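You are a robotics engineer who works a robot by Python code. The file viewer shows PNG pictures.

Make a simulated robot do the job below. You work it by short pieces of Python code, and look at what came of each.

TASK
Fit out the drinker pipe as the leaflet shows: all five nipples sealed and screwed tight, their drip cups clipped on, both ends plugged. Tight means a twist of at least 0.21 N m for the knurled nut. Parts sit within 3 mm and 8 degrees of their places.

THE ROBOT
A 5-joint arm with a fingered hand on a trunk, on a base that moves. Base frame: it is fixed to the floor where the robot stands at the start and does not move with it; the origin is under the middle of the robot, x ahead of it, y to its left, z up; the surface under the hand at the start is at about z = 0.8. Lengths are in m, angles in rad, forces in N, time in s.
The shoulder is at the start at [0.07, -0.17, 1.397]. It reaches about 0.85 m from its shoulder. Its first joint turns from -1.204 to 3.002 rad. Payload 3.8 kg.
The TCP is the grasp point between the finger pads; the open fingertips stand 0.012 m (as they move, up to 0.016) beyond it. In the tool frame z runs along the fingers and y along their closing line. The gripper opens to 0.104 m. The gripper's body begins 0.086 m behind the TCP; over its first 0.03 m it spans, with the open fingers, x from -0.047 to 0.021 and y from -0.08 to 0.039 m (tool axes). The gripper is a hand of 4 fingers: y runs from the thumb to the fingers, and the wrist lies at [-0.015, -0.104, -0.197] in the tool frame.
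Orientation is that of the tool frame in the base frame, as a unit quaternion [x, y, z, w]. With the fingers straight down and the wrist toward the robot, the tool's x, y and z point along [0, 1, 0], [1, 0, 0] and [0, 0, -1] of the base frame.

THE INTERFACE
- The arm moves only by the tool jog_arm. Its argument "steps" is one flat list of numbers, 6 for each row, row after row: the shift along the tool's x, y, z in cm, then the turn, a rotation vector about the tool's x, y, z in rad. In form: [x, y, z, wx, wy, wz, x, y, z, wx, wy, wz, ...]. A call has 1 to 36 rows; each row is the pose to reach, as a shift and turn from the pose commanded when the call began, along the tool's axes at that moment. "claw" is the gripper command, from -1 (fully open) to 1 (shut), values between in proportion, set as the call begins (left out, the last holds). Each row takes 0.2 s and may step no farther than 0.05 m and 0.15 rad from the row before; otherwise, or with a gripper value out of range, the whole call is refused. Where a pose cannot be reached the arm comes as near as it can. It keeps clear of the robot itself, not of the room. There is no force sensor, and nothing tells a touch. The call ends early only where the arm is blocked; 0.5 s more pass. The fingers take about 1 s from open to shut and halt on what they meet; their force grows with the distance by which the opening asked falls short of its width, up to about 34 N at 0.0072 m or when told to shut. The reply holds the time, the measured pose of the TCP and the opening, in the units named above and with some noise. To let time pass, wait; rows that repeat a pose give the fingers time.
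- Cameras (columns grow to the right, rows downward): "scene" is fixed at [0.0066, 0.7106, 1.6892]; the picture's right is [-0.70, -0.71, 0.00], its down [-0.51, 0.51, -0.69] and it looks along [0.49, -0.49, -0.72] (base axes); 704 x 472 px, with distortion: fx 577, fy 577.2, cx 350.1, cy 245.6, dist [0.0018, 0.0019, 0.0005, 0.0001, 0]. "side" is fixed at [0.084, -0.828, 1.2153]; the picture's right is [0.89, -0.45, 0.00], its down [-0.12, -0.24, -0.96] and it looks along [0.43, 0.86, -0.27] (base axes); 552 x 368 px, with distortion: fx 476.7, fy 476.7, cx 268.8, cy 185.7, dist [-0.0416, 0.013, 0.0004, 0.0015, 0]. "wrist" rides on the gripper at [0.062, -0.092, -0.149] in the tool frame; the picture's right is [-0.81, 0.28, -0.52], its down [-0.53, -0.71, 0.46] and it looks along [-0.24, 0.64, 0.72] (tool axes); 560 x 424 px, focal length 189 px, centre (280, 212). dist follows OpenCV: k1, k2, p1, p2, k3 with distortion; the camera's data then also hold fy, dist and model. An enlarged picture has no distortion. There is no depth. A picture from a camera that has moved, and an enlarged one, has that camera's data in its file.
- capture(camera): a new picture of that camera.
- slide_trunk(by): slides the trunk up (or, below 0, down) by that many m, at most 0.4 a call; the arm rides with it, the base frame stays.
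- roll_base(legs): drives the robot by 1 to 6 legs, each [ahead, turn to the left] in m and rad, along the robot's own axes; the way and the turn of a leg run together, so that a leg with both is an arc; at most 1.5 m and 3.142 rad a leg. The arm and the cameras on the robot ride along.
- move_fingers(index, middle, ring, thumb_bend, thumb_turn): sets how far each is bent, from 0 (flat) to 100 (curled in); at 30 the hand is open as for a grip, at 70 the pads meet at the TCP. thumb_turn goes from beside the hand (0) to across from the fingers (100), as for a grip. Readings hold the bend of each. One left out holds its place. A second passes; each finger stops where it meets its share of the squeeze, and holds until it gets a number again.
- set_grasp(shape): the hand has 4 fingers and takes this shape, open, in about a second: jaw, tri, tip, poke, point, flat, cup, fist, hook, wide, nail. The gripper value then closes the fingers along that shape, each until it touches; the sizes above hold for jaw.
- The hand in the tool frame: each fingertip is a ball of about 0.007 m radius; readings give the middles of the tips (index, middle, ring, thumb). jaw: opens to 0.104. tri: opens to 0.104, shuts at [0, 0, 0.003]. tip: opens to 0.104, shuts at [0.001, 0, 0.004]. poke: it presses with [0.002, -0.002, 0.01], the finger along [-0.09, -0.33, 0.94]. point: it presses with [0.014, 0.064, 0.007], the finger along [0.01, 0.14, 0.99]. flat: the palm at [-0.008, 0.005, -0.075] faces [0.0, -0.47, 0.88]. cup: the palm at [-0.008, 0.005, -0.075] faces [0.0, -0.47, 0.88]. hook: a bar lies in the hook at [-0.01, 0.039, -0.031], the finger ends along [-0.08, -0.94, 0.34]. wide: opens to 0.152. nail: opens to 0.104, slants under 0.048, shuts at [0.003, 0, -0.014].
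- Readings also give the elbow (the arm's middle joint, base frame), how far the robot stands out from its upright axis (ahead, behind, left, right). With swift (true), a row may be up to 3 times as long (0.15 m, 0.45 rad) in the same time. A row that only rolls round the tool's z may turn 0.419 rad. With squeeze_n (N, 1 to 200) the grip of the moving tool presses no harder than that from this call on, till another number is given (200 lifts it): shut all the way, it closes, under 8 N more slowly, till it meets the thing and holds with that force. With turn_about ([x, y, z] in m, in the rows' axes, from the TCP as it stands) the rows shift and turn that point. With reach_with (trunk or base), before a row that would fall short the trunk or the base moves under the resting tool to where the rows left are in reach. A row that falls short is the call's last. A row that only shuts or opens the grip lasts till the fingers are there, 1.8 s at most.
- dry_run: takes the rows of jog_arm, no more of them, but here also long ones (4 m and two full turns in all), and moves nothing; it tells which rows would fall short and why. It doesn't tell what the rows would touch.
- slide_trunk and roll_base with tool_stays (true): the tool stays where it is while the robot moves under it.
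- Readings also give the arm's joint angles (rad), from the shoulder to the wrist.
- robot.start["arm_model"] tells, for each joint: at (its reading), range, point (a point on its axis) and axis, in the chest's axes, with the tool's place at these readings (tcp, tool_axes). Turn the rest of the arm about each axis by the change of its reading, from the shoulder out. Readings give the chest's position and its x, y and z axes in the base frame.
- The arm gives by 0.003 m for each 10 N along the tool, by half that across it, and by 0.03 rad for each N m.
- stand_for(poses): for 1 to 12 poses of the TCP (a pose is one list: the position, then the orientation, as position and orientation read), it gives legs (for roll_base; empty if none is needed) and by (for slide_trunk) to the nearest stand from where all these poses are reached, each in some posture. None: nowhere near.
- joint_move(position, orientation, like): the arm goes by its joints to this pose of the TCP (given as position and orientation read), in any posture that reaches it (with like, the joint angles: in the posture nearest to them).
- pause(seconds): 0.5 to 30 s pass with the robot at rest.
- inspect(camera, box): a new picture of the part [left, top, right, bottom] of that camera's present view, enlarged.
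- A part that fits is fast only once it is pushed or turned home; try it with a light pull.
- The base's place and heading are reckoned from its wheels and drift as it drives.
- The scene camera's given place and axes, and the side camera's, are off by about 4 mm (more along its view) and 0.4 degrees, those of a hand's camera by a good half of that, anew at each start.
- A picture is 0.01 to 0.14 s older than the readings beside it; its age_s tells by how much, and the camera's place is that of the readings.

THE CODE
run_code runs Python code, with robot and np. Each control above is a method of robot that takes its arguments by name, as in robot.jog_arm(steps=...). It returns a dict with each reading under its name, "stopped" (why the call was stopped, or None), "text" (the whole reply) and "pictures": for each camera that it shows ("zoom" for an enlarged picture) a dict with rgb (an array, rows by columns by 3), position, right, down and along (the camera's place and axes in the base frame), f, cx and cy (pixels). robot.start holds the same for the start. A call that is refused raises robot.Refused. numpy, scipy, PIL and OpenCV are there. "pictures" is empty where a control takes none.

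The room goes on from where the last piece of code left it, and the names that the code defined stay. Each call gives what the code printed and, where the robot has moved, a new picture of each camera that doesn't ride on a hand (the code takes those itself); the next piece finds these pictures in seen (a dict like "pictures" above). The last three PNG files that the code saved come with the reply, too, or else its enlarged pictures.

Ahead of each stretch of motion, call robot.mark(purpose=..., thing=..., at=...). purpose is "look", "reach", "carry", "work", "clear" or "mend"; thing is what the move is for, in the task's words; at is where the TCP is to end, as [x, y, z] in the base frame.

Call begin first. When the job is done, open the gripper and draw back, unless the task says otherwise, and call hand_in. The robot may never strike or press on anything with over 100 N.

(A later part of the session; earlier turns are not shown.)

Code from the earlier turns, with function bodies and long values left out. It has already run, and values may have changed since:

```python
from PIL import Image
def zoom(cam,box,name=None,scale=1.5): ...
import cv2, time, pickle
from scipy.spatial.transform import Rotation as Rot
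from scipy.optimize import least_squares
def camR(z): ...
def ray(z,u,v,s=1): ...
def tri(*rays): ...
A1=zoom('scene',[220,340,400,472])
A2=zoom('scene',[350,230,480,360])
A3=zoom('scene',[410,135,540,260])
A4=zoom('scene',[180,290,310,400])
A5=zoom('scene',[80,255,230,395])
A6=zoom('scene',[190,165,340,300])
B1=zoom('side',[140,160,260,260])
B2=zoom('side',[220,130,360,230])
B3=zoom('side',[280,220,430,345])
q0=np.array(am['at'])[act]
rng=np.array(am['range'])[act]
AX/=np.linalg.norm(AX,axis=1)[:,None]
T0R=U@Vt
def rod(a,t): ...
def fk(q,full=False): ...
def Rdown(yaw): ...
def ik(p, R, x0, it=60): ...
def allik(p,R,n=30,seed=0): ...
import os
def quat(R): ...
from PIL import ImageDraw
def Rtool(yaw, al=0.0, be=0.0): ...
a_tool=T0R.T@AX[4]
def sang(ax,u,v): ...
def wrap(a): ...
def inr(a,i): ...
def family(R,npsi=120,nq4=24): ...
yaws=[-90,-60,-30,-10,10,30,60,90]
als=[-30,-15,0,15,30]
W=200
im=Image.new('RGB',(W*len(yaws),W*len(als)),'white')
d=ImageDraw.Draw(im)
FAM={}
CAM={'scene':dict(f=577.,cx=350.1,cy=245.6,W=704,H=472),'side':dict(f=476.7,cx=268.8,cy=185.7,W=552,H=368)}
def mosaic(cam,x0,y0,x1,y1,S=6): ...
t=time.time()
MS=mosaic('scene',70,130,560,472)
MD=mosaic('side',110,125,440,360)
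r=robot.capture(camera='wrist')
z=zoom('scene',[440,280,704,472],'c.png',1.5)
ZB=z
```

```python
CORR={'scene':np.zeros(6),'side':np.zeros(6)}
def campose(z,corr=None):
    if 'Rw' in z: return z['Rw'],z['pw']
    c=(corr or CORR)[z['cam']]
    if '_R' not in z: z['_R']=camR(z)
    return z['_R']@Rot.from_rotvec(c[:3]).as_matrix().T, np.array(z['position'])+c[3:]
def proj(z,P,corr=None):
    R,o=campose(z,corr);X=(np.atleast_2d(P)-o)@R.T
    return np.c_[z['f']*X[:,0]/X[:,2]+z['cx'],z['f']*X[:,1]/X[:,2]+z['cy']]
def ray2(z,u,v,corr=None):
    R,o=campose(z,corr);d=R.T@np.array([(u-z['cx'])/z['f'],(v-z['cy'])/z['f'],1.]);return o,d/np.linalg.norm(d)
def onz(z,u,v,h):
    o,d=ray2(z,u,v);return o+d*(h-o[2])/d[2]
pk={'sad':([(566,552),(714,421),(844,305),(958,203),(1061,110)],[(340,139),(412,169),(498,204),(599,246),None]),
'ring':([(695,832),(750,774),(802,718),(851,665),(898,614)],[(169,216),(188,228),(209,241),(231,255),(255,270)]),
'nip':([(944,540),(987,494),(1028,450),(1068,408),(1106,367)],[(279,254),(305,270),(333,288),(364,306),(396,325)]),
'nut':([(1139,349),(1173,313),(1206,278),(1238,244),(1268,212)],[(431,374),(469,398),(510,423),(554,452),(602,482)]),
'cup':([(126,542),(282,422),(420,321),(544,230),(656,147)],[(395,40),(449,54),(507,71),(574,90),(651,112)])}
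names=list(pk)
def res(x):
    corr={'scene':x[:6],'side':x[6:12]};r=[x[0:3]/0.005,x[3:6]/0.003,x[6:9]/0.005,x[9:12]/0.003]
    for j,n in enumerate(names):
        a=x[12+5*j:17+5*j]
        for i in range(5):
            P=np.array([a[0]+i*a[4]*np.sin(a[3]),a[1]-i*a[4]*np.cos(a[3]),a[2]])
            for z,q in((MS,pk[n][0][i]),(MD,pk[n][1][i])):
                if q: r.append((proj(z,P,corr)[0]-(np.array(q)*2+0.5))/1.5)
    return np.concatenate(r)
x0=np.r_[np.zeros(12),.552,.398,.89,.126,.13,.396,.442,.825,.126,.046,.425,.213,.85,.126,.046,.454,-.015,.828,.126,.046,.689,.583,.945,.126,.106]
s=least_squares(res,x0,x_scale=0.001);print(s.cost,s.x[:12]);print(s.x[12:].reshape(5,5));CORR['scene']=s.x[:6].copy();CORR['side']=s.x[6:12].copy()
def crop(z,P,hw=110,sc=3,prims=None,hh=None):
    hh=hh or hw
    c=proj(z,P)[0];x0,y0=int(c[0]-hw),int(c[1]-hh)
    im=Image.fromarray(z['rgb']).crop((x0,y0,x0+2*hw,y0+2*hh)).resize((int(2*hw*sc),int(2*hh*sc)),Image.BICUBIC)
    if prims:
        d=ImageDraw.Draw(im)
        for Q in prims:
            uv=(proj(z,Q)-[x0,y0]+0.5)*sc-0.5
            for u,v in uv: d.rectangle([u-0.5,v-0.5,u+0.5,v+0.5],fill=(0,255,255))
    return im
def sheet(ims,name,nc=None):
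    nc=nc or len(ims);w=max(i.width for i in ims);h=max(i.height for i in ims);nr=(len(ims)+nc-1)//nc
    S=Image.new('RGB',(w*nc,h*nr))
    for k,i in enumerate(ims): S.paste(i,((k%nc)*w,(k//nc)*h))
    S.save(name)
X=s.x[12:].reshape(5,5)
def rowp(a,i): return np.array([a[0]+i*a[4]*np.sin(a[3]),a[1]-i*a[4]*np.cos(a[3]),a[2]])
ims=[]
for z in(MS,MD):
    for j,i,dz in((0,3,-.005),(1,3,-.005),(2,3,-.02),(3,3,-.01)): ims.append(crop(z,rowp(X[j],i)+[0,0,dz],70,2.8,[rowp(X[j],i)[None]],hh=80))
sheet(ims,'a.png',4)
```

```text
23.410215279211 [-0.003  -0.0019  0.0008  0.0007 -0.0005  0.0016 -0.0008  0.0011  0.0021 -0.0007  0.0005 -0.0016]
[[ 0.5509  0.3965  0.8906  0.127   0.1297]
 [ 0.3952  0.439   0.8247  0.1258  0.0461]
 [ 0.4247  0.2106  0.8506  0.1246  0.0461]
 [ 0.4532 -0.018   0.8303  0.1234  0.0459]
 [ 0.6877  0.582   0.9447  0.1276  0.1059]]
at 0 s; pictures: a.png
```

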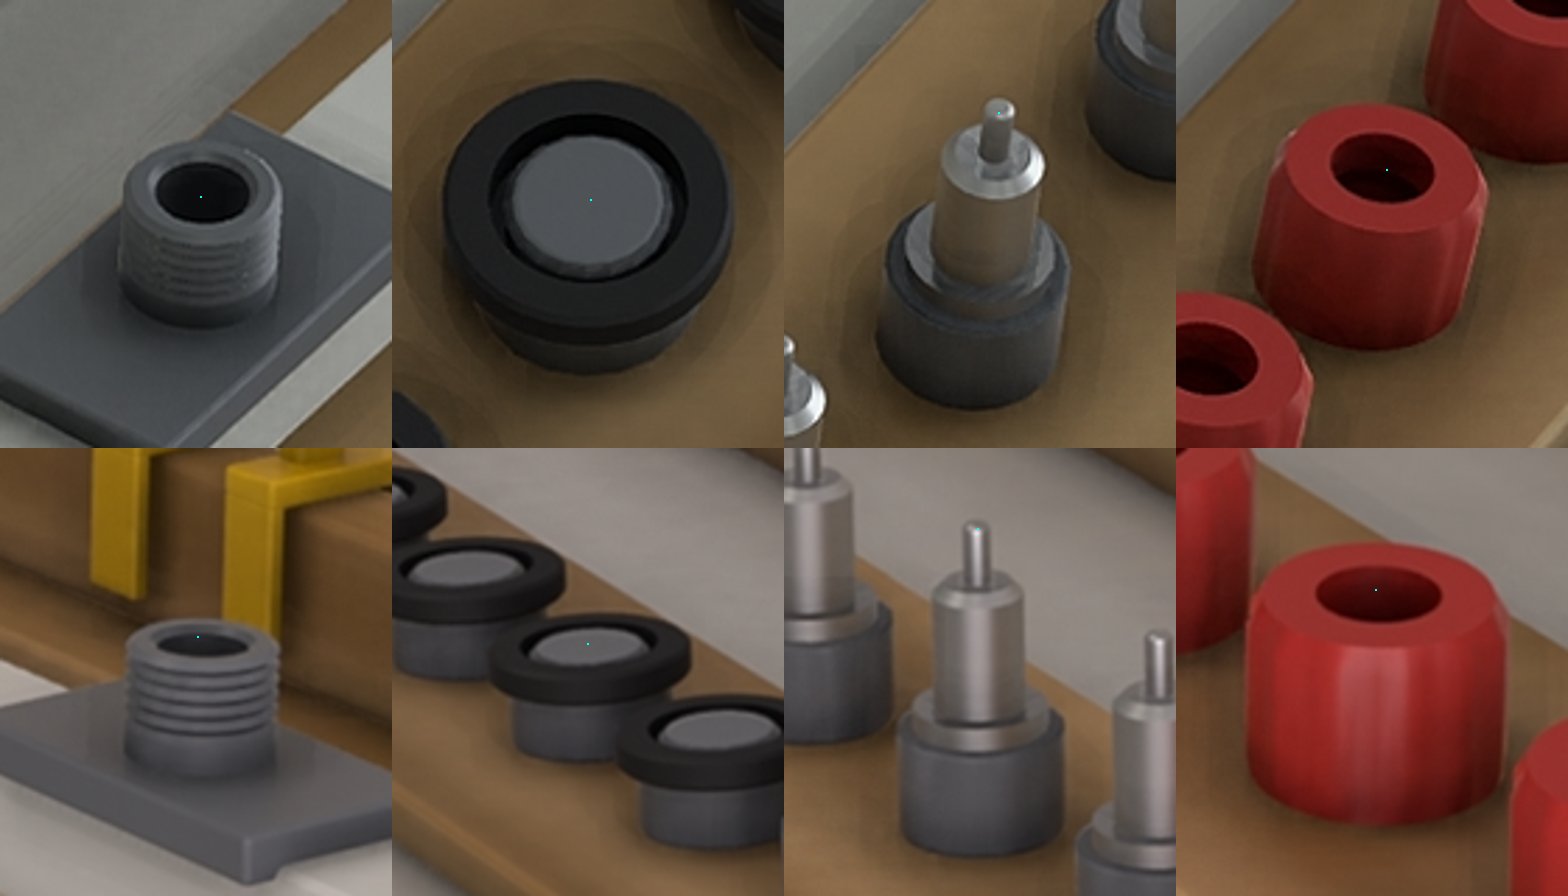

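```python
from scipy.ndimage import map_coordinates, gaussian_filter
def fimg(z):
    if '_f' not in z: z['_f']=cv2.GaussianBlur(np.sqrt(z['rgb'].astype(np.float32)+4)*16,(0,0),z.get('blur',0.8))
    return z['_f']
def basis(ax):
    ax=np.array(ax,float);ax/=np.linalg.norm(ax);e1=np.cross([0,1,0.] if abs(ax[1])<0.7 else [0,0,1.],ax);e1/=np.linalg.norm(e1);return ax,e1,np.cross(ax,e1)
def circ(C,r,h,o,arc='all',n=36,ax=(0,0,1)):
    # arc: angles (deg) from the direction toward the camera o
    ax,e1,e2=basis(ax);c=np.array(C,float)+h*ax;d=o-c;a0=np.arctan2(d@e2,d@e1)
    lo,hi={'all':(-180,175),'near':(-80,80),'far':(100,260)}.get(arc,arc) if isinstance(arc,str) else arc
    a=a0+np.radians(np.linspace(lo,hi,n))
    return c+r*(np.outer(np.cos(a),e1)+np.outer(np.sin(a),e2)),np.outer(-np.sin(a),e1)+np.outer(np.cos(a),e2)
def sil(C,r,h0,h1,o,n=8,ax=(0,0,1),sides=(1,-1),r1=None):
    ax,e1,e2=basis(ax);C=np.array(C,float);d=o-C;dd=np.hypot(d@e1,d@e2);a0=np.arctan2(d@e2,d@e1);P=[];T=[]
    for sg in sides:
        a=a0+sg*np.arccos(r/dd);e=np.cos(a)*e1+np.sin(a)*e2
        P.append(C+r*e+np.outer(np.linspace(h0,h1,n),ax));T.append(np.tile(ax,(n,1)))
    return np.vstack(P),np.vstack(T)
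def seg(p0,p1,n=10,m=0.1):
    p0=np.array(p0,float);p1=np.array(p1,float);t=np.linspace(m,1-m,n);d=p1-p0
    return p0+np.outer(t,d),np.tile(d/np.linalg.norm(d),(n,1))
def cat(L): return np.vstack([a for a,b in L]),np.vstack([b for a,b in L])
def findedge(z,P,T,w=4,thr=2.0,corr=None,sig=None):
    uv=proj(z,P,corr);t=proj(z,P+1e-4*T,corr)-uv;t/=np.linalg.norm(t,axis=1)[:,None]+1e-12;n=np.c_[-t[:,1],t[:,0]]
    s=np.arange(-w-1,w+1.01,0.5);I=fimg(z);acc=0
    for k in(-1,0,1):
        X=uv[:,None,:]+s[None,:,None]*n[:,None,:]+k*t[:,None,:]
        acc=acc+cv2.remap(I,X[...,0].astype(np.float32),X[...,1].astype(np.float32),cv2.INTER_LINEAR,borderMode=cv2.BORDER_REPLICATE)/3
    g=np.linalg.norm(acc[:,2:]-acc[:,:-2],axis=2);s=s[1:-1]
    gw=g*np.exp(-0.5*(s/(sig or w*0.9))**2)
    loc=(g[:,1:-1]>=g[:,:-2])&(g[:,1:-1]>=g[:,2:]);k=np.argmax(gw[:,1:-1]*loc,axis=1)+1;i=np.arange(len(k))
    a,b,c=g[i,k-1],g[i,k],g[i,k+1];off=s[k]+0.25*(a-c)/np.minimum(a-2*b+c,-1e-6)
    H,W=I.shape[:2]
    ok=(b>thr)&loc.any(1)&(uv[:,0]>3)&(uv[:,0]<W-4)&(uv[:,1]>3)&(uv[:,1]<H-4)
    return uv+off[:,None]*n,n,ok,b
def efit(model,x0,xs,ws=(6,4,3,2),prior=None,fs=0.5,thr=2.0,verbose=False):
    # model(x)-> (list of (z,P,T), corr)
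    x=np.array(x0,float);xs=np.array(xs,float)*np.ones(len(x))
    for w in ws:
        L,corr=model(x);E=[findedge(z,P,T,w,thr,corr) for z,P,T in L]
        def rf(x,raw=False):
            L,corr=model(x);r=[(np.sum((proj(z,P,corr)-e[0])*e[1],axis=1))[e[2]] for (z,P,T),e in zip(L,E)]
            if raw: return r
            r=np.concatenate(r);f=max(fs,w/6);r=np.sign(r)*np.sqrt(np.log1p((r/f)**2))*f/0.5
            return np.r_[r,prior(x)] if prior else r
        s=least_squares(rf,x,x_scale=xs,max_nfev=15,diff_step=None);x=s.x
    r=rf(x,True);ra=np.concatenate(r)
    info=dict(n=len(ra),tot=sum(len(P) for z,P,T in L),inl=float(np.mean(np.abs(ra)<0.8)) if len(ra) else 0,med=float(np.median(np.abs(ra))) if len(ra) else 9)
    try: info['sd']=np.sqrt(np.diag(np.linalg.inv(s.jac.T@s.jac)))
    except Exception: pass
    return x,info
mm=1e-3
# per-type outlines; d: dims (mm), origin = top centre
def o_sad(C,o,d): return cat([circ(C,d[0]*mm,d[1]*mm,o,'all',24),circ(C,d[2]*mm,0,o,'far',14),sil(C,d[3]*mm,-.003,-.015,o,8),circ(C,d[3]*mm,d[4]*mm,o,(-70,70),10)])
def o_ring(C,o,d): return cat([circ(C,d[0]*mm,0,o,'far',14),circ(C,d[1]*mm,d[2]*mm,o,'far',16),circ(C,d[1]*mm,d[3]*mm,o,'near',16),circ(C,d[4]*mm,d[5]*mm,o,(-55,55),10)])
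def o_nip(C,o,d): return cat([sil(C,d[0]*mm,-.002,-.005,o,3),sil(C,d[1]*mm,-.012,-.021,o,8),circ(C,d[2]*mm,d[3]*mm,o,'near',16),sil(C,d[2]*mm,-.032,-.042,o,6)])
def o_nut(C,o,d): return cat([circ(C,d[0]*mm,0,o,'all',24),circ(C,d[1]*mm,0,o,(125,235),10),sil(C,d[2]*mm,-.005,-.018,o,8),circ(C,d[3]*mm,d[4]*mm,o,(-70,70),14)])
def o_cup(C,o,d): return cat([sil(C,d[0]*mm,-.003,-.012,o,8),circ(C,d[0]*mm,d[1]*mm,o,'near',14),circ(C,d[2]*mm,d[3]*mm,o,'near',30),circ(C,d[4]*mm,0,o,(125,235),10)])
OT=dict(sad=o_sad,ring=o_ring,nip=o_nip,nut=o_nut,cup=o_cup)
D=dict(sad=[5.9,-.8,9.2,10,-17.5],ring=[10.3,15.3,-.6,-4.5,12,-15],nip=[1.6,6.1,11.2,-43],nut=[6.8,13,15,14.5,-21.5],cup=[14,-15,42,-41,13])
OBJ={}
for j,n in enumerate(names):
    def model(x):
        L=[]
        for i in range(5):
            C=np.array([x[2*i],x[2*i+1],x[10]])
            for z in(MS,MD):
                if z is MD and n=='sad' and i==4: continue
                L.append((z,)+OT[n](C,campose(z)[1],x[11:]/mm))
        return L,None
    x0=np.r_[np.concatenate([rowp(X[j],i)[:2] for i in range(5)]),X[j][2],np.array(D[n])*mm]
    x,info=efit(model,x0,mm,ws=(6,5,4,3,2));info.pop('sd',0)
    D[n]=x[11:]/mm;OBJ[n]=np.c_[x[:10].reshape(5,2),np.full(5,x[10])];print(n,OBJ[n].ravel(),D[n],info)
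ims=[]
for z in(MS,MD):
    for n,i,dz in(('sad',3,-.005),('ring',3,-.005),('nip',3,-.02),('nut',3,-.01)): ims.append(crop(z,OBJ[n][i]+[0,0,dz],70,2.8,[OT[n](OBJ[n][i],campose(z)[1],D[n])[0]],hh=80))
sheet(ims,'a.png',4)
sheet([crop(z,OBJ['cup'][4]+[0,0,-.06],160,2.2,[o_cup(OBJ['cup'][4],campose(z)[1],D['cup'])[0]],hh=220) for z in(MS,MD)],'b.png')
```

```text
sad [ 0.5515  0.3964  0.8903  0.5679  0.2675  0.8903  0.5844  0.1386  0.8903  0.6009  0.0095  0.8903  0.6175 -0.1198  0.8903] [  5.8767  -0.0469   9.9129   9.8996 -16.3887] {'n': 558, 'tot': 576, 'inl': 0.7724014336917563, 'med': 0.269813898120148}
ring [0.3959 0.4384 0.8238 0.4017 0.3928 0.8238 0.4075 0.3471 0.8238 0.4134 0.3014 0.8238 0.4192 0.2557 0.8238] [ 10.5207  15.6762  -1.3198  -3.6049  12.6332 -14.1278] {'n': 507, 'tot': 560, 'inl': 0.814595660749507, 'med': 0.2508661792118512}
code13:16: RuntimeWarning: invalid value encountered in arccos
  a=a0+sg*np.arccos(r/dd);e=np.cos(a)*e1+np.sin(a)*e2
nip [ 0.4246  0.2105 -8.182   0.4303  0.1648 -8.182   0.4362  0.1191 -8.182   0.4419  0.0734 -8.182   0.4477  0.0277 -8.182 ] [   0.052     5.8875   10.7865 8991.6497] {'n': 159, 'tot': 500, 'inl': 0.9056603773584906, 'med': 0.17204785016021976}
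nut [ 0.4533 -0.0177  0.8298  0.4591 -0.0634  0.8298  0.4649 -0.1091  0.8298  0.4707 -0.1546  0.8298  0.4764 -0.2002  0.8298] [  6.6192  12.6207  13.9868  13.3651 -20.1126] {'n': 618, 'tot': 640, 'inl': 0.7880258899676376, 'med': 0.39349542470131804}
cup [0.6883 0.5819 0.9452 0.7019 0.477  0.9452 0.7152 0.3721 0.9452 0.7286 0.267  0.9452 0.742  0.162  0.9452] [ 13.8563 -12.7194  41.0312 -42.8844  14.1491] {'n': 475, 'tot': 700, 'inl': 0.6989473684210527, 'med': 0.4061765602548862}
at 0 s; pictures: a.png, b.png
```

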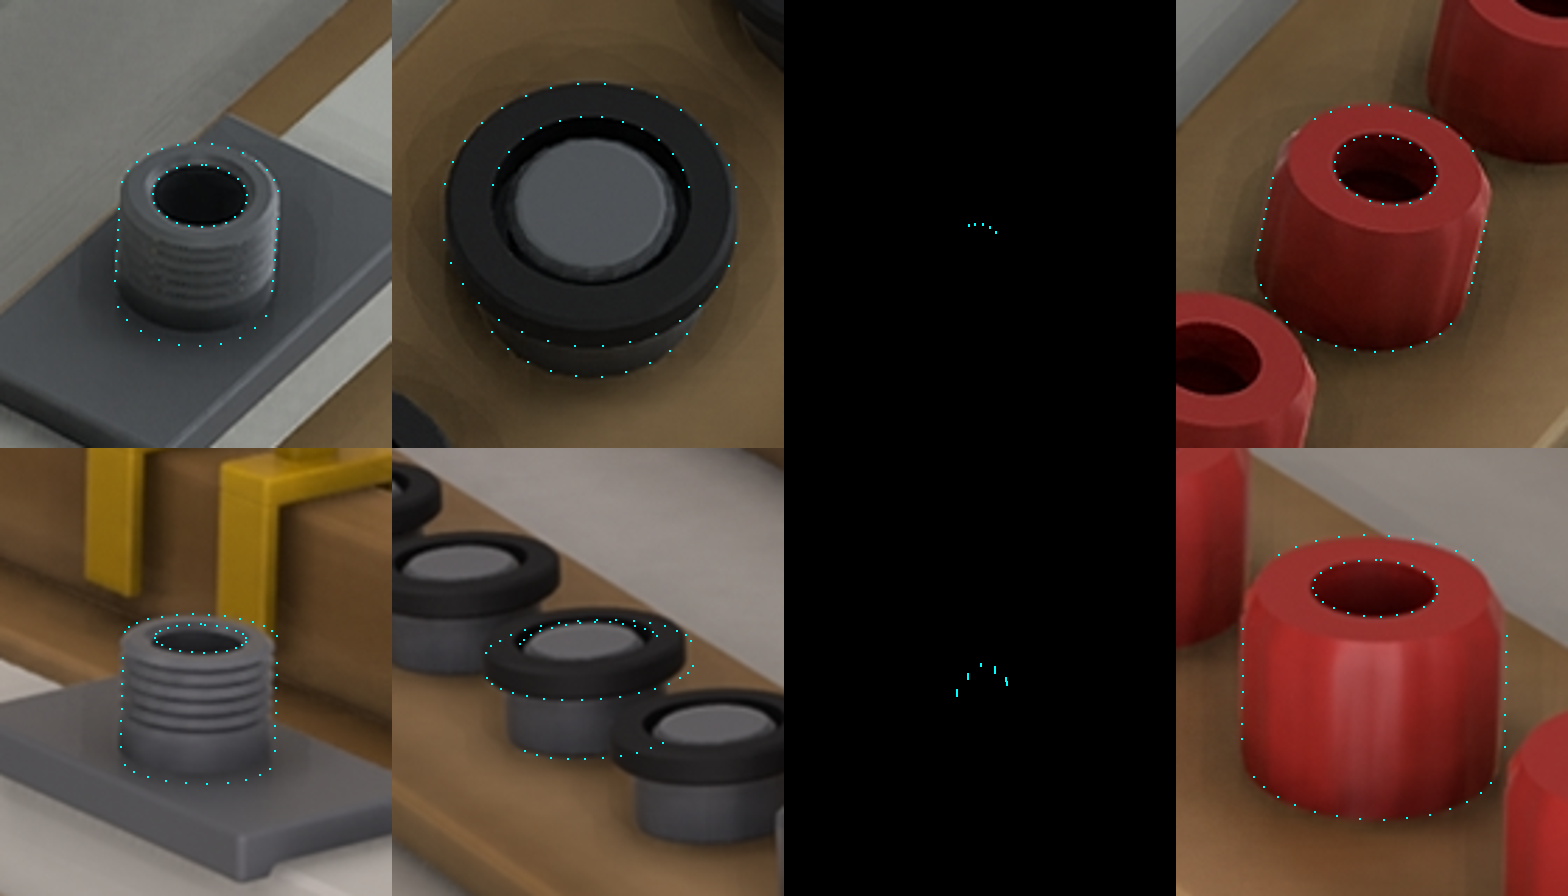

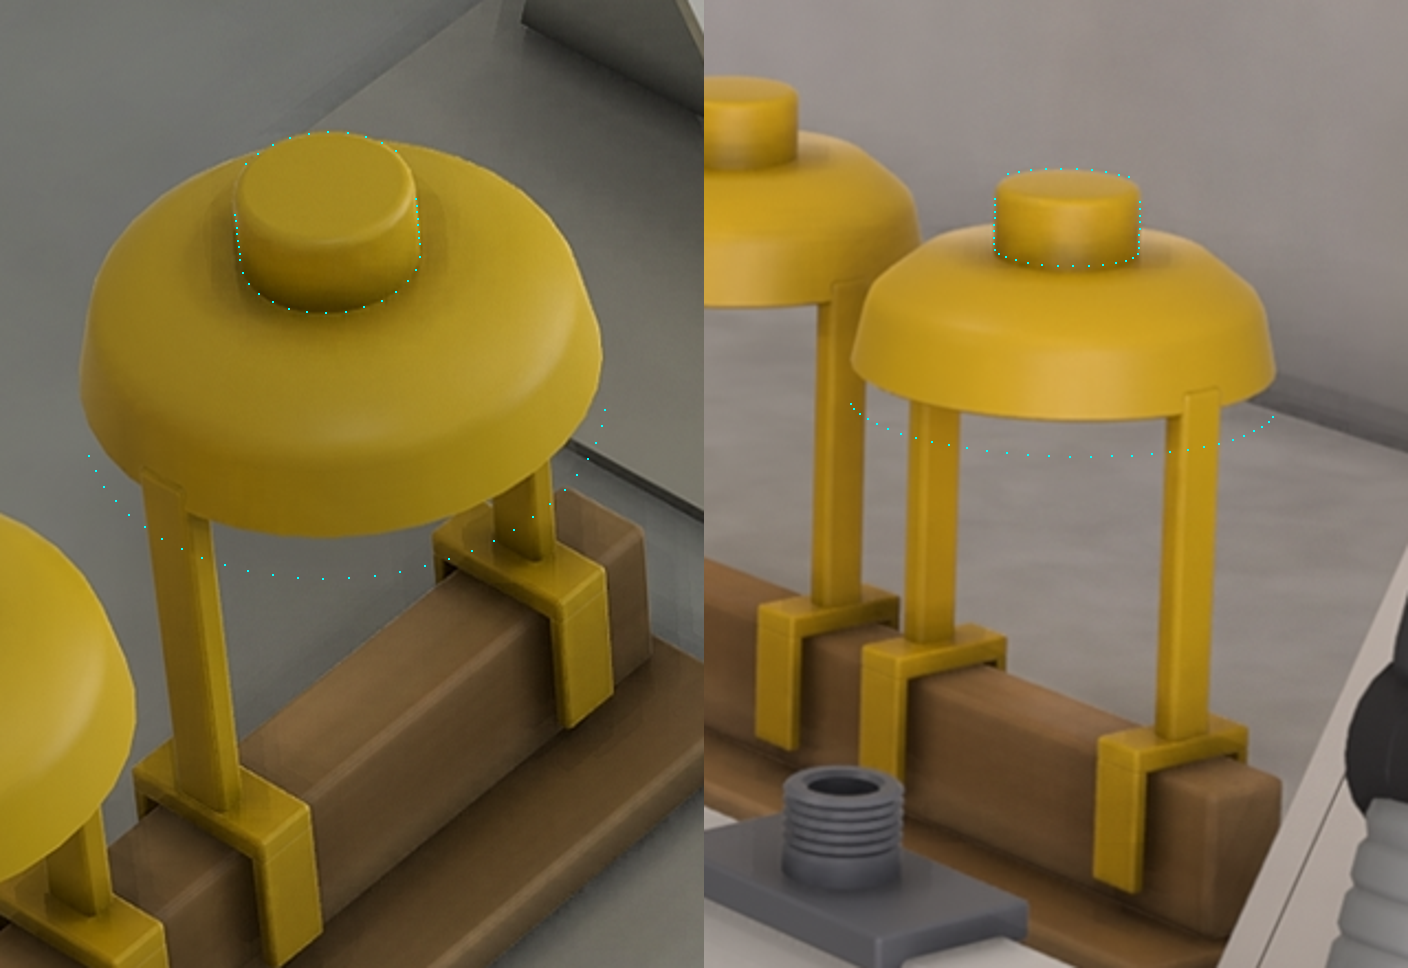

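```python
def o_sad(C,o,d): return cat([circ(C,d[0]*mm,d[1]*mm,o,'all',24),circ(C,d[2]*mm,0,o,(125,235),10),sil(C,d[3]*mm,-.003,-.012,o,6),circ(C,d[5]*mm,d[4]*mm,o,(-70,70),10)])
def o_ring(C,o,d): return cat([circ(C,d[0]*mm,0,o,'far',14),circ(C,d[1]*mm,d[2]*mm,o,'far',16),circ(C,d[1]*mm,d[3]*mm,o,(-85,-30),6),circ(C,d[1]*mm,d[3]*mm,o,(30,85),6),circ(C,d[4]*mm,d[5]*mm,o,(-45,45),10)])
def o_nip(C,o,d): return cat([circ(C,d[0]*mm,0,o,(170,190),2),sil(C,d[0]*mm,-.002,-.005,o,3),sil(C,d[1]*mm,-.010,-.019,o,8),circ(C,d[2]*mm,d[3]*mm,o,'near',16),sil(C,d[2]*mm,-.030,-.039,o,6)])
def o_nut(C,o,d): return cat([circ(C,d[0]*mm,0,o,'all',24),circ(C,d[1]*mm,0,o,(135,225),10),sil(C,d[2]*mm,-.005,-.017,o,8),circ(C,d[3]*mm,d[4]*mm,o,(-60,60),14)])
def o_cup(C,o,d): return cat([sil(C,d[0]*mm,-.003,-.011,o,6),circ(C,d[0]*mm,d[1]*mm,o,'near',14),circ(C,d[2]*mm,d[3]*mm,o,'near',30),circ(C,d[4]*mm,0,o,(135,225),8)])
OT=dict(sad=o_sad,ring=o_ring,nip=o_nip,nut=o_nut,cup=o_cup)
D0=dict(sad=[5.8,-.6,9.3,10,-14,9.6],ring=[10.5,15.5,-.7,-4.3,12.5,-15],nip=[1.5,6,11,-41],nut=[6.6,12.4,14,13.4,-20],cup=[14,-13,41,-35,13.2])
Z0=dict(sad=.8903,ring=.8249,nip=.851,nut=.83,cup=.945);SP=dict(sad=.13,ring=.046,nip=.046,nut=.046,cup=.106)
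st=dict(sad=(.5514,.3965),ring=(.3955,.4388),nip=(.4246,.2105),nut=(.4533,-.0177),cup=(.6883,.5819))
x0=list(CORR['scene'])+list(CORR['side'])+[0.127];idx={}
for n in names: idx[n]=len(x0);x0+=list(st[n])+[Z0[n]]+list(np.array(D0[n])*mm)
x0=np.array(x0);xprior=x0.copy();sig=np.full(len(x0),0.0007);xprior[:12]=0;sig[:12]=[.005]*3+[.003]*3+[.005]*3+[.003]*3;sig[12]=1
for n in names: sig[idx[n]:idx[n]+3]=0.01
def model(x):
    corr={'scene':x[:6],'side':x[6:12]};L=[];u=np.array([np.sin(x[12]),-np.cos(x[12]),0])
    for z in(MS,MD):
        o=campose(z,corr)[1];Q=[]
        for n in names:
            k=idx[n];d=x[k+3:k+3+len(D0[n])]/mm
            for i in range(5):
                if z is MD and n=='sad' and i==4: continue
                Q.append(OT[n](x[k:k+3]+i*SP[n]*u,o,d))
        L.append((z,)+cat(Q))
    return L,corr
t=time.time();x,info=efit(model,x0,mm,ws=(5,4,3,2,2),prior=lambda x:(x-xprior)/sig);sd=info.pop('sd');print(info,time.time()-t)
print(x[:13],sd[:13])
CORR['scene']=x[:6].copy();CORR['side']=x[6:12].copy();TH=x[12];UU=np.array([np.sin(TH),-np.cos(TH),0]);VV=np.array([np.cos(TH),np.sin(TH),0]);ZZ=np.array([0,0,1.])
for n in names:
    k=idx[n];D[n]=x[k+3:k+3+len(D0[n])]/mm;OBJ[n]=np.array([x[k:k+3]+i*SP[n]*UU for i in range(5)]);print(n,x[k:k+3],D[n])
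O=OBJ['sad'][0]*[1,1,0]
def stz(P): return np.array([(P-O)@UU,(P-O)@VV,P[2]])
def W_(s,t,z): return O+s*UU+t*VV+z*ZZ
for n in names:
    out=[]
    for i in range(5):
        def m1(y): return [(z,)+OT[n](y,campose(z)[1],D[n]) for z in(MS,MD) if not(z is MD and n=='sad' and i==4)],None
        y,inf=efit(m1,OBJ[n][i],mm,ws=(3,2),prior=lambda y:(y-OBJ[n][i])/0.002);out.append(np.round((y-OBJ[n][i])/mm,2).tolist())
    print(n,stz(OBJ[n][0]),out)
ims=[]
for z in(MS,MD):
    for n,i,dz in(('sad',3,-.005),('ring',3,-.005),('nip',3,-.02),('nut',3,-.01)): ims.append(crop(z,OBJ[n][i]+[0,0,dz],70,2.8,[OT[n](OBJ[n][i],campose(z)[1],D[n])[0]],hh=80))
sheet(ims,'a.png',4)
```

```text
{'n': 2744, 'tot': 2824, 'inl': 0.8779154518950437, 'med': 0.21934380220866856} 186.84213757514954
[-0.0009 -0.0064  0.0018 -0.0006 -0.0006  0.0002 -0.0027 -0.0007  0.0006 -0.0009 -0.0004  0.0007  0.1272] [0.0002 0.0008 0.0021 0.0024 0.0019 0.0019 0.0002 0.0008 0.0021 0.0026 0.0019 0.0019 0.0021]
sad [0.5549 0.3981 0.8905] [  5.864   -0.9852   9.1596   9.9302 -15.2302   9.8411]
ring [0.3986 0.4408 0.8229] [ 10.9963  15.1954   0.8546  -3.5759  11.9964 -14.2841]
nip [0.4276 0.2125 0.8499] [  1.7712   5.9993  10.7443 -40.9494]
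nut [ 0.4568 -0.0156  0.829 ] [  6.6532  12.4431  13.9059  13.6582 -20.056 ]
cup [0.6924 0.5838 0.946 ] [ 13.9105 -14.0303  40.7271 -36.1539  12.3372]
sad [0.     0.     0.8905] [[-0.04, -0.02, -0.02], [-0.0, 0.05, 0.06], [0.02, 0.04, -0.05], [0.05, -0.03, 0.01], [0.24, -0.38, -0.31]]
ring [-0.0622 -0.1497  0.8229] [[-0.01, -0.08, -0.01], [-0.06, 0.02, 0.05], [0.01, 0.07, -0.02], [0.03, 0.03, 0.0], [0.04, -0.02, -0.01]]
nip [ 0.1679 -0.1498  0.8499] [[0.0, 0.03, 0.04], [-0.01, 0.03, 0.01], [0.02, -0.03, -0.01], [0.0, -0.04, -0.01], [-0.02, -0.0, -0.03]]
nut [ 0.3979 -0.1498  0.829 ] [[-0.02, -0.0, 0.01], [-0.02, -0.0, -0.01], [-0.01, -0.02, -0.01], [0.01, 0.01, -0.0], [0.05, 0.02, -0.01]]
cup [-0.1668  0.1599  0.946 ] [[0.08, -0.02, -0.03], [0.02, 0.01, 0.01], [-0.05, 0.02, -0.0], [-0.0, -0.03, -0.02], [-0.07, 0.05, 0.04]]
at 0 s; pictures: a.png
```

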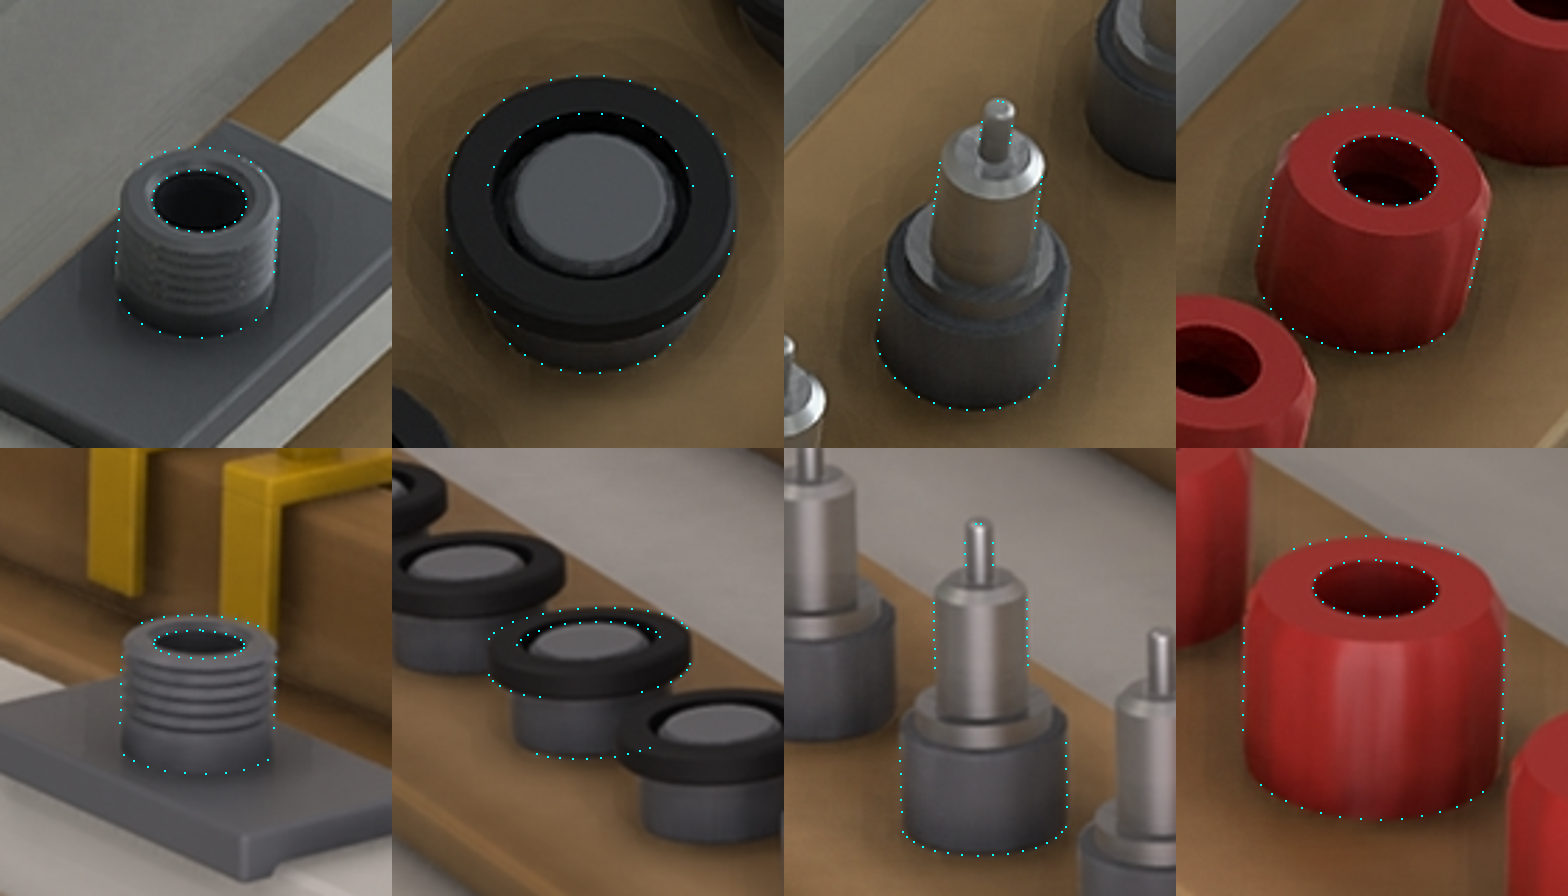

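```python
def cr(a,b): return np.array([a[1]*b[2]-a[2]*b[1],a[2]*b[0]-a[0]*b[2],a[0]*b[1]-a[1]*b[0]])
def basis(ax):
    ax=np.array(ax,float);ax=ax/np.sqrt(ax@ax);e1=cr([0,1,0.] if abs(ax[1])<0.7 else [0,0,1.],ax);e1/=np.sqrt(e1@e1);return ax,e1,cr(ax,e1)
for z in(A1,A2,A3,A4,A5,A6,ZB): z['cam']='scene'
for z in(B1,B2,B3): z['cam']='side'
def rr(z,u,v,s): return ray2(z,(u+.5)/s-.5,(v+.5)/s-.5)
def T2(a,u,v,sa,b,u2,v2,sb):
    p,e=tri(rr(a,u,v,sa),rr(b,u2,v2,sb));return stz(p),round(e[0],4)
def Hz(a,u,v,sa,h):
    o,d=rr(a,u,v,sa);return stz(o+d*(h-o[2])/d[2])
print('red sock top near end',T2(A3,569,101,2,B3,941,252,2.4),T2(A3,492,69,2,B3,1019,230,2.4),T2(A3,525,146,2,B3,853,219,2.4))
print('bracket R top',T2(A3,528,172,2,B3,797,203,2.4),T2(A3,402,116,2,B3,923,167,2.4))
print('blue sock',T2(A4,424,710,2,B1,665,81,2.4),T2(A4,319,635,2,B1,738,69,2.4))
print('plate1',T2(A4,785,386,2,B1,792,138,2.4),T2(A4,986,203,2,B1,881,172,2.4))
print('red plug pin',T2(A3,916,418,2,B3,476,574,2.4))
print('table edge',Hz(MS,730,1022,.5,.799),Hz(MS,1468,122,.5,.799),Hz(MD,19,199,.5,.799),Hz(MS,2,404,.5,.799))
print('leg R',Hz(MS,1216,675,.5,0),Hz(MS,1246,698,.5,0))
print('leaflet foot',Hz(MS,808,252,.5,.799))
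sc=dict(robot.start['pictures']['scene']);sc['cam']='scene';sd_=dict(robot.start['pictures']['side']);sd_['cam']='side'
print('leaflet top R',T2(sc,401,18,1,sd_,565,142,1),'foot R',T2(sc,440,129,1,sd_,507,302,1))
for h in(0.2,0.25,0.3,0.35):
    print(h,[W_(*Hz(ZB,u,v,1.5,h))[:2] for u,v in((105,705),(278,517),(563,517),(780,682))])
ims=[crop(z,W_(s_,t_,h),130,2.2) for z in(MS,MD) for s_,t_,h in((-.16,-.15,.823),(.66,-.15,.823),(-.095,0,.86))]
sheet(ims,'a.png',3)
```

```text
red sock top near end (array([ 0.6434, -0.0141,  0.8748]), 0.0) (array([0.6438, 0.0139, 0.8741]), 0.0001) (array([ 0.6158, -0.0153,  0.8741]), 0.0003)
bracket R top (array([ 0.6038, -0.0232,  0.8757]), 0.0002) (array([0.6045, 0.0222, 0.8754]), 0.0001)
blue sock (array([-0.1234, -0.0145,  0.8741]), 0.0) (array([-0.1245,  0.0136,  0.8743]), 0.0001)
plate1 (array([-0.0287, -0.0156,  0.8745]), 0.0001) (array([ 0.0292, -0.0154,  0.8755]), 0.0009)
red plug pin (array([ 0.6319, -0.1506,  0.8245]), 0.0011)
table edge [-0.1228 -0.2256  0.799 ] [ 0.8137 -0.2134  0.799 ] [-0.2803 -0.2258  0.799 ] [-0.1068  0.457   0.799 ]
leg R [ 0.7565 -0.1499  0.    ] [ 0.7506 -0.192   0.    ]
leaflet foot [0.3597 0.1132 0.799 ]
leaflet top R (array([0.7702, 0.2479, 1.0685]), 0.0006) foot R (array([0.7806, 0.1115, 0.8063]), 0.0041)
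0.2 [array([0.2614, 0.0752]), array([ 0.2594, -0.1303]), array([ 0.1096, -0.2825]), array([-0.0635, -0.2787])]
0.25 [array([0.2529, 0.0965]), array([ 0.2509, -0.1021]), array([ 0.1061, -0.2492]), array([-0.0612, -0.2455])]
0.3 [array([0.2443, 0.1178]), array([ 0.2424, -0.0739]), array([ 0.1026, -0.2159]), array([-0.0589, -0.2123])]
0.35 [array([0.2357, 0.1391]), array([ 0.2339, -0.0457]), array([ 0.0991, -0.1825]), array([-0.0565, -0.1791])]
at 0 s; pictures: a.png
```

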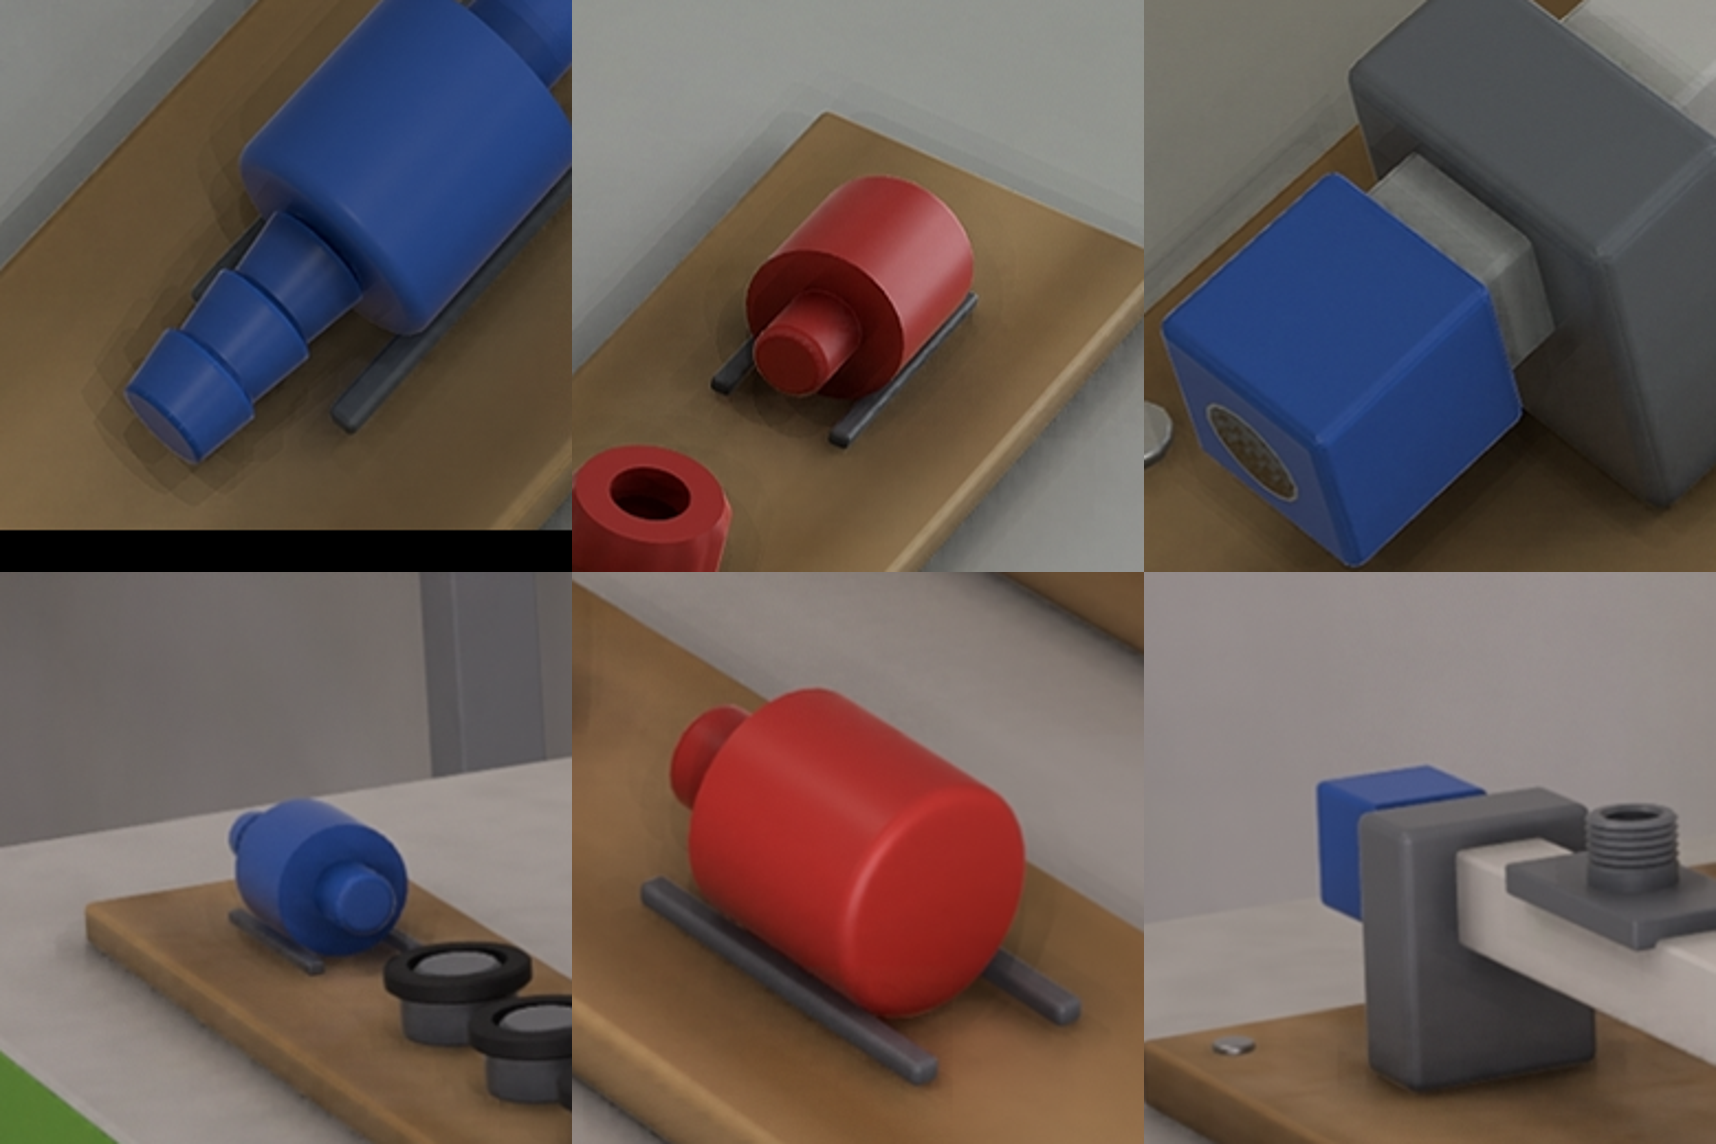

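```python
def boxe(c,h,o,m=0.15,n=6,only_sil=False):
    # visible edges of a box aligned with the table axes; c centre (world), h half sizes
    A=np.array([UU,VV,ZZ]);d=A@(o-c);L=[]
    for k in range(3):
        i,j=[a for a in range(3) if a!=k]
        for si in(1,-1):
            for sj in(1,-1):
                vi=d[i]*si>h[i];vj=d[j]*sj>h[j]
                if (vi!=vj) or (vi and vj and not only_sil):
                    b=c+si*h[i]*A[i]+sj*h[j]*A[j];L.append(seg(b-h[k]*A[k],b+h[k]*A[k],n,m))
    return cat(L)
def o_plug(C,ax,o,d,blue):
    # C: centre of the shoulder face, ax: toward the pin; d=(R,L,r,l)
    R,L,r,l=np.array(d)*mm;front=(o-C)@ax>0
    Q=[sil(C,R,-.003,-L+.003,o,10,ax)]
    if front: Q+=[circ(C,R,0,o,(-90,90),14,ax),circ(C,r-.0005,l,o,(100,260),10,ax),sil(C,r,.003,l-.003,o,4,ax),circ(C,R-.0005,-L,o,(-70,70),10,ax)]
    else: Q+=[circ(C,R,0,o,(-70,70),12,ax),circ(C,R-.0005,-L,o,(110,150),4,ax),circ(C,R-.0005,-L,o,(210,250),4,ax),circ(C,r-.0005,l,o,(-60,60),8,ax)]
    return cat(Q)
PL={};ims=[]
for n,s0,ax in(('blue',-.124,UU),('red',.644,-UU)):
    x0=np.r_[W_(s0,-.15,.824),.015,.030,.007,.014]
    def m1(y): return [(z,)+o_plug(y[:3],ax,campose(z)[1],y[3:]/mm,n=='blue') for z in(MS,MD)],None
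    y,inf=efit(m1,x0,mm,ws=(10,8,6,4,3,2),prior=lambda y:(y-x0)/0.003);PL[n]=y;print(n,stz(y[:3]),y[3:]/mm,inf)
    ims+=[crop(z,y[:3]-.008*ax,130,1.7,[o_plug(y[:3],ax,campose(z)[1],y[3:]/mm,0)[0]]) for z in(MS,MD)]
SK={}
for n,s0,z,sg in(('blue',-.11,MS,-1),('red',.63,MD,1)):
    x0=np.r_[W_(s0,0,.8595),.015,.015,.015,.008]
    def m1(y): return [(zz,)+boxe(y[:3],y[3:6],campose(zz)[1],only_sil=True) for zz in(MS,MD)]+[(z,)+circ(y[:3]+sg*y[3]*UU,y[6],0,campose(z)[1],'all',30,UU)],None
    y,inf=efit(m1,x0,mm,ws=(5,4,3,2),prior=lambda y:(y-x0)/0.002);SK[n]=y;print(n,stz(y[:3]),y[3:]/mm,inf)
    ims+=[crop(zz,y[:3],130,1.7,[a[1] for a in m1(y)[0] if a[0] is zz]) for zz in(MS,MD)]
sheet(ims,'a.png',4)
x0=np.array([.030,.017,.8755,.8705,.011,.8595])
def m1(y):
    L=[]
    for z in(MS,MD):
        o=campose(z)[1];Q=[boxe(W_(.13*i,0,(y[2]+y[3])/2),[y[0],y[1],(y[2]-y[3])/2],o,only_sil=True) for i in range(4)]
        for i in range(4): Q+=[seg(W_(.13*i+.04,y[4],y[5]+y[4]),W_(.13*i+.09,y[4],y[5]+y[4]),5),seg(W_(.13*i+.04,-y[4],y[5]-y[4]),W_(.13*i+.09,-y[4],y[5]-y[4]),5)]
        L.append((z,)+cat(Q))
    return L,None
y,inf=efit(m1,x0,mm,ws=(6,4,3,2),prior=lambda y:(y-x0)/0.003);print('plate,pipe',y,inf);PLATE=y
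sheet([crop(z,W_(.3,0,.87),250,1.6,[a[1] for a in m1(y)[0] if a[0] is z],hh=180) for z in(MS,MD)],'b.png')
z=zoom('wrist',[0,40,240,270],'c.png',2);print({k:v for k,v in z.items() if k!='rgb'},z['rgb'].shape)
```

```text
blue [-0.1262 -0.1501  0.8239] [15.0281 27.3403  7.1375 13.7979] {'n': 108, 'tot': 110, 'inl': 0.8796296296296297, 'med': 0.2634751559127668, 'sd': array([0.    , 0.    , 0.0001, 0.    , 0.0001, 0.0001, 0.0001])}
red [ 0.646  -0.15    0.8238] [14.9663 27.0318  7.0634 13.3545] {'n': 110, 'tot': 110, 'inl': 0.9181818181818182, 'med': 0.27758533362967247, 'sd': array([0.    , 0.0001, 0.    , 0.    , 0.0001, 0.0001, 0.0001])}
blue [-0.1104  0.0002  0.8593] [14.8651 14.1385 14.7578  7.1865] {'n': 84, 'tot': 102, 'inl': 0.8214285714285714, 'med': 0.21084343040801512, 'sd': array([0.0001, 0.    , 0.0001, 0.    , 0.0001, 0.0001, 0.0001])}
red [0.6304 0.0003 0.8595] [14.8606 14.2863 14.3358  7.278 ] {'n': 84, 'tot': 102, 'inl': 0.8214285714285714, 'med': 0.184775873716763, 'sd': array([0.0001, 0.0001, 0.0001, 0.    , 0.0001, 0.0001, 0.    ])}
plate,pipe [0.0288 0.0158 0.8754 0.869  0.0106 0.8597] {'n': 359, 'tot': 368, 'inl': 0.8913649025069638, 'med': 0.17521795938252893, 'sd': array([0., 0., 0., 0., 0., 0.])}
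{'position': array([ 0.3679, -0.3462,  1.1783]), 'right': array([ 0.2752, -0.8104,  0.5172]), 'down': array([-0.7132, -0.5329, -0.4555]), 'along': array([ 0.6447, -0.2436, -0.7247]), 'f': 348.8, 'cx': 516.2, 'cy': 317.1, 'age_s': 0.015} (424, 560, 3)
at 0 s; pictures: a.png, b.png, c.png
```

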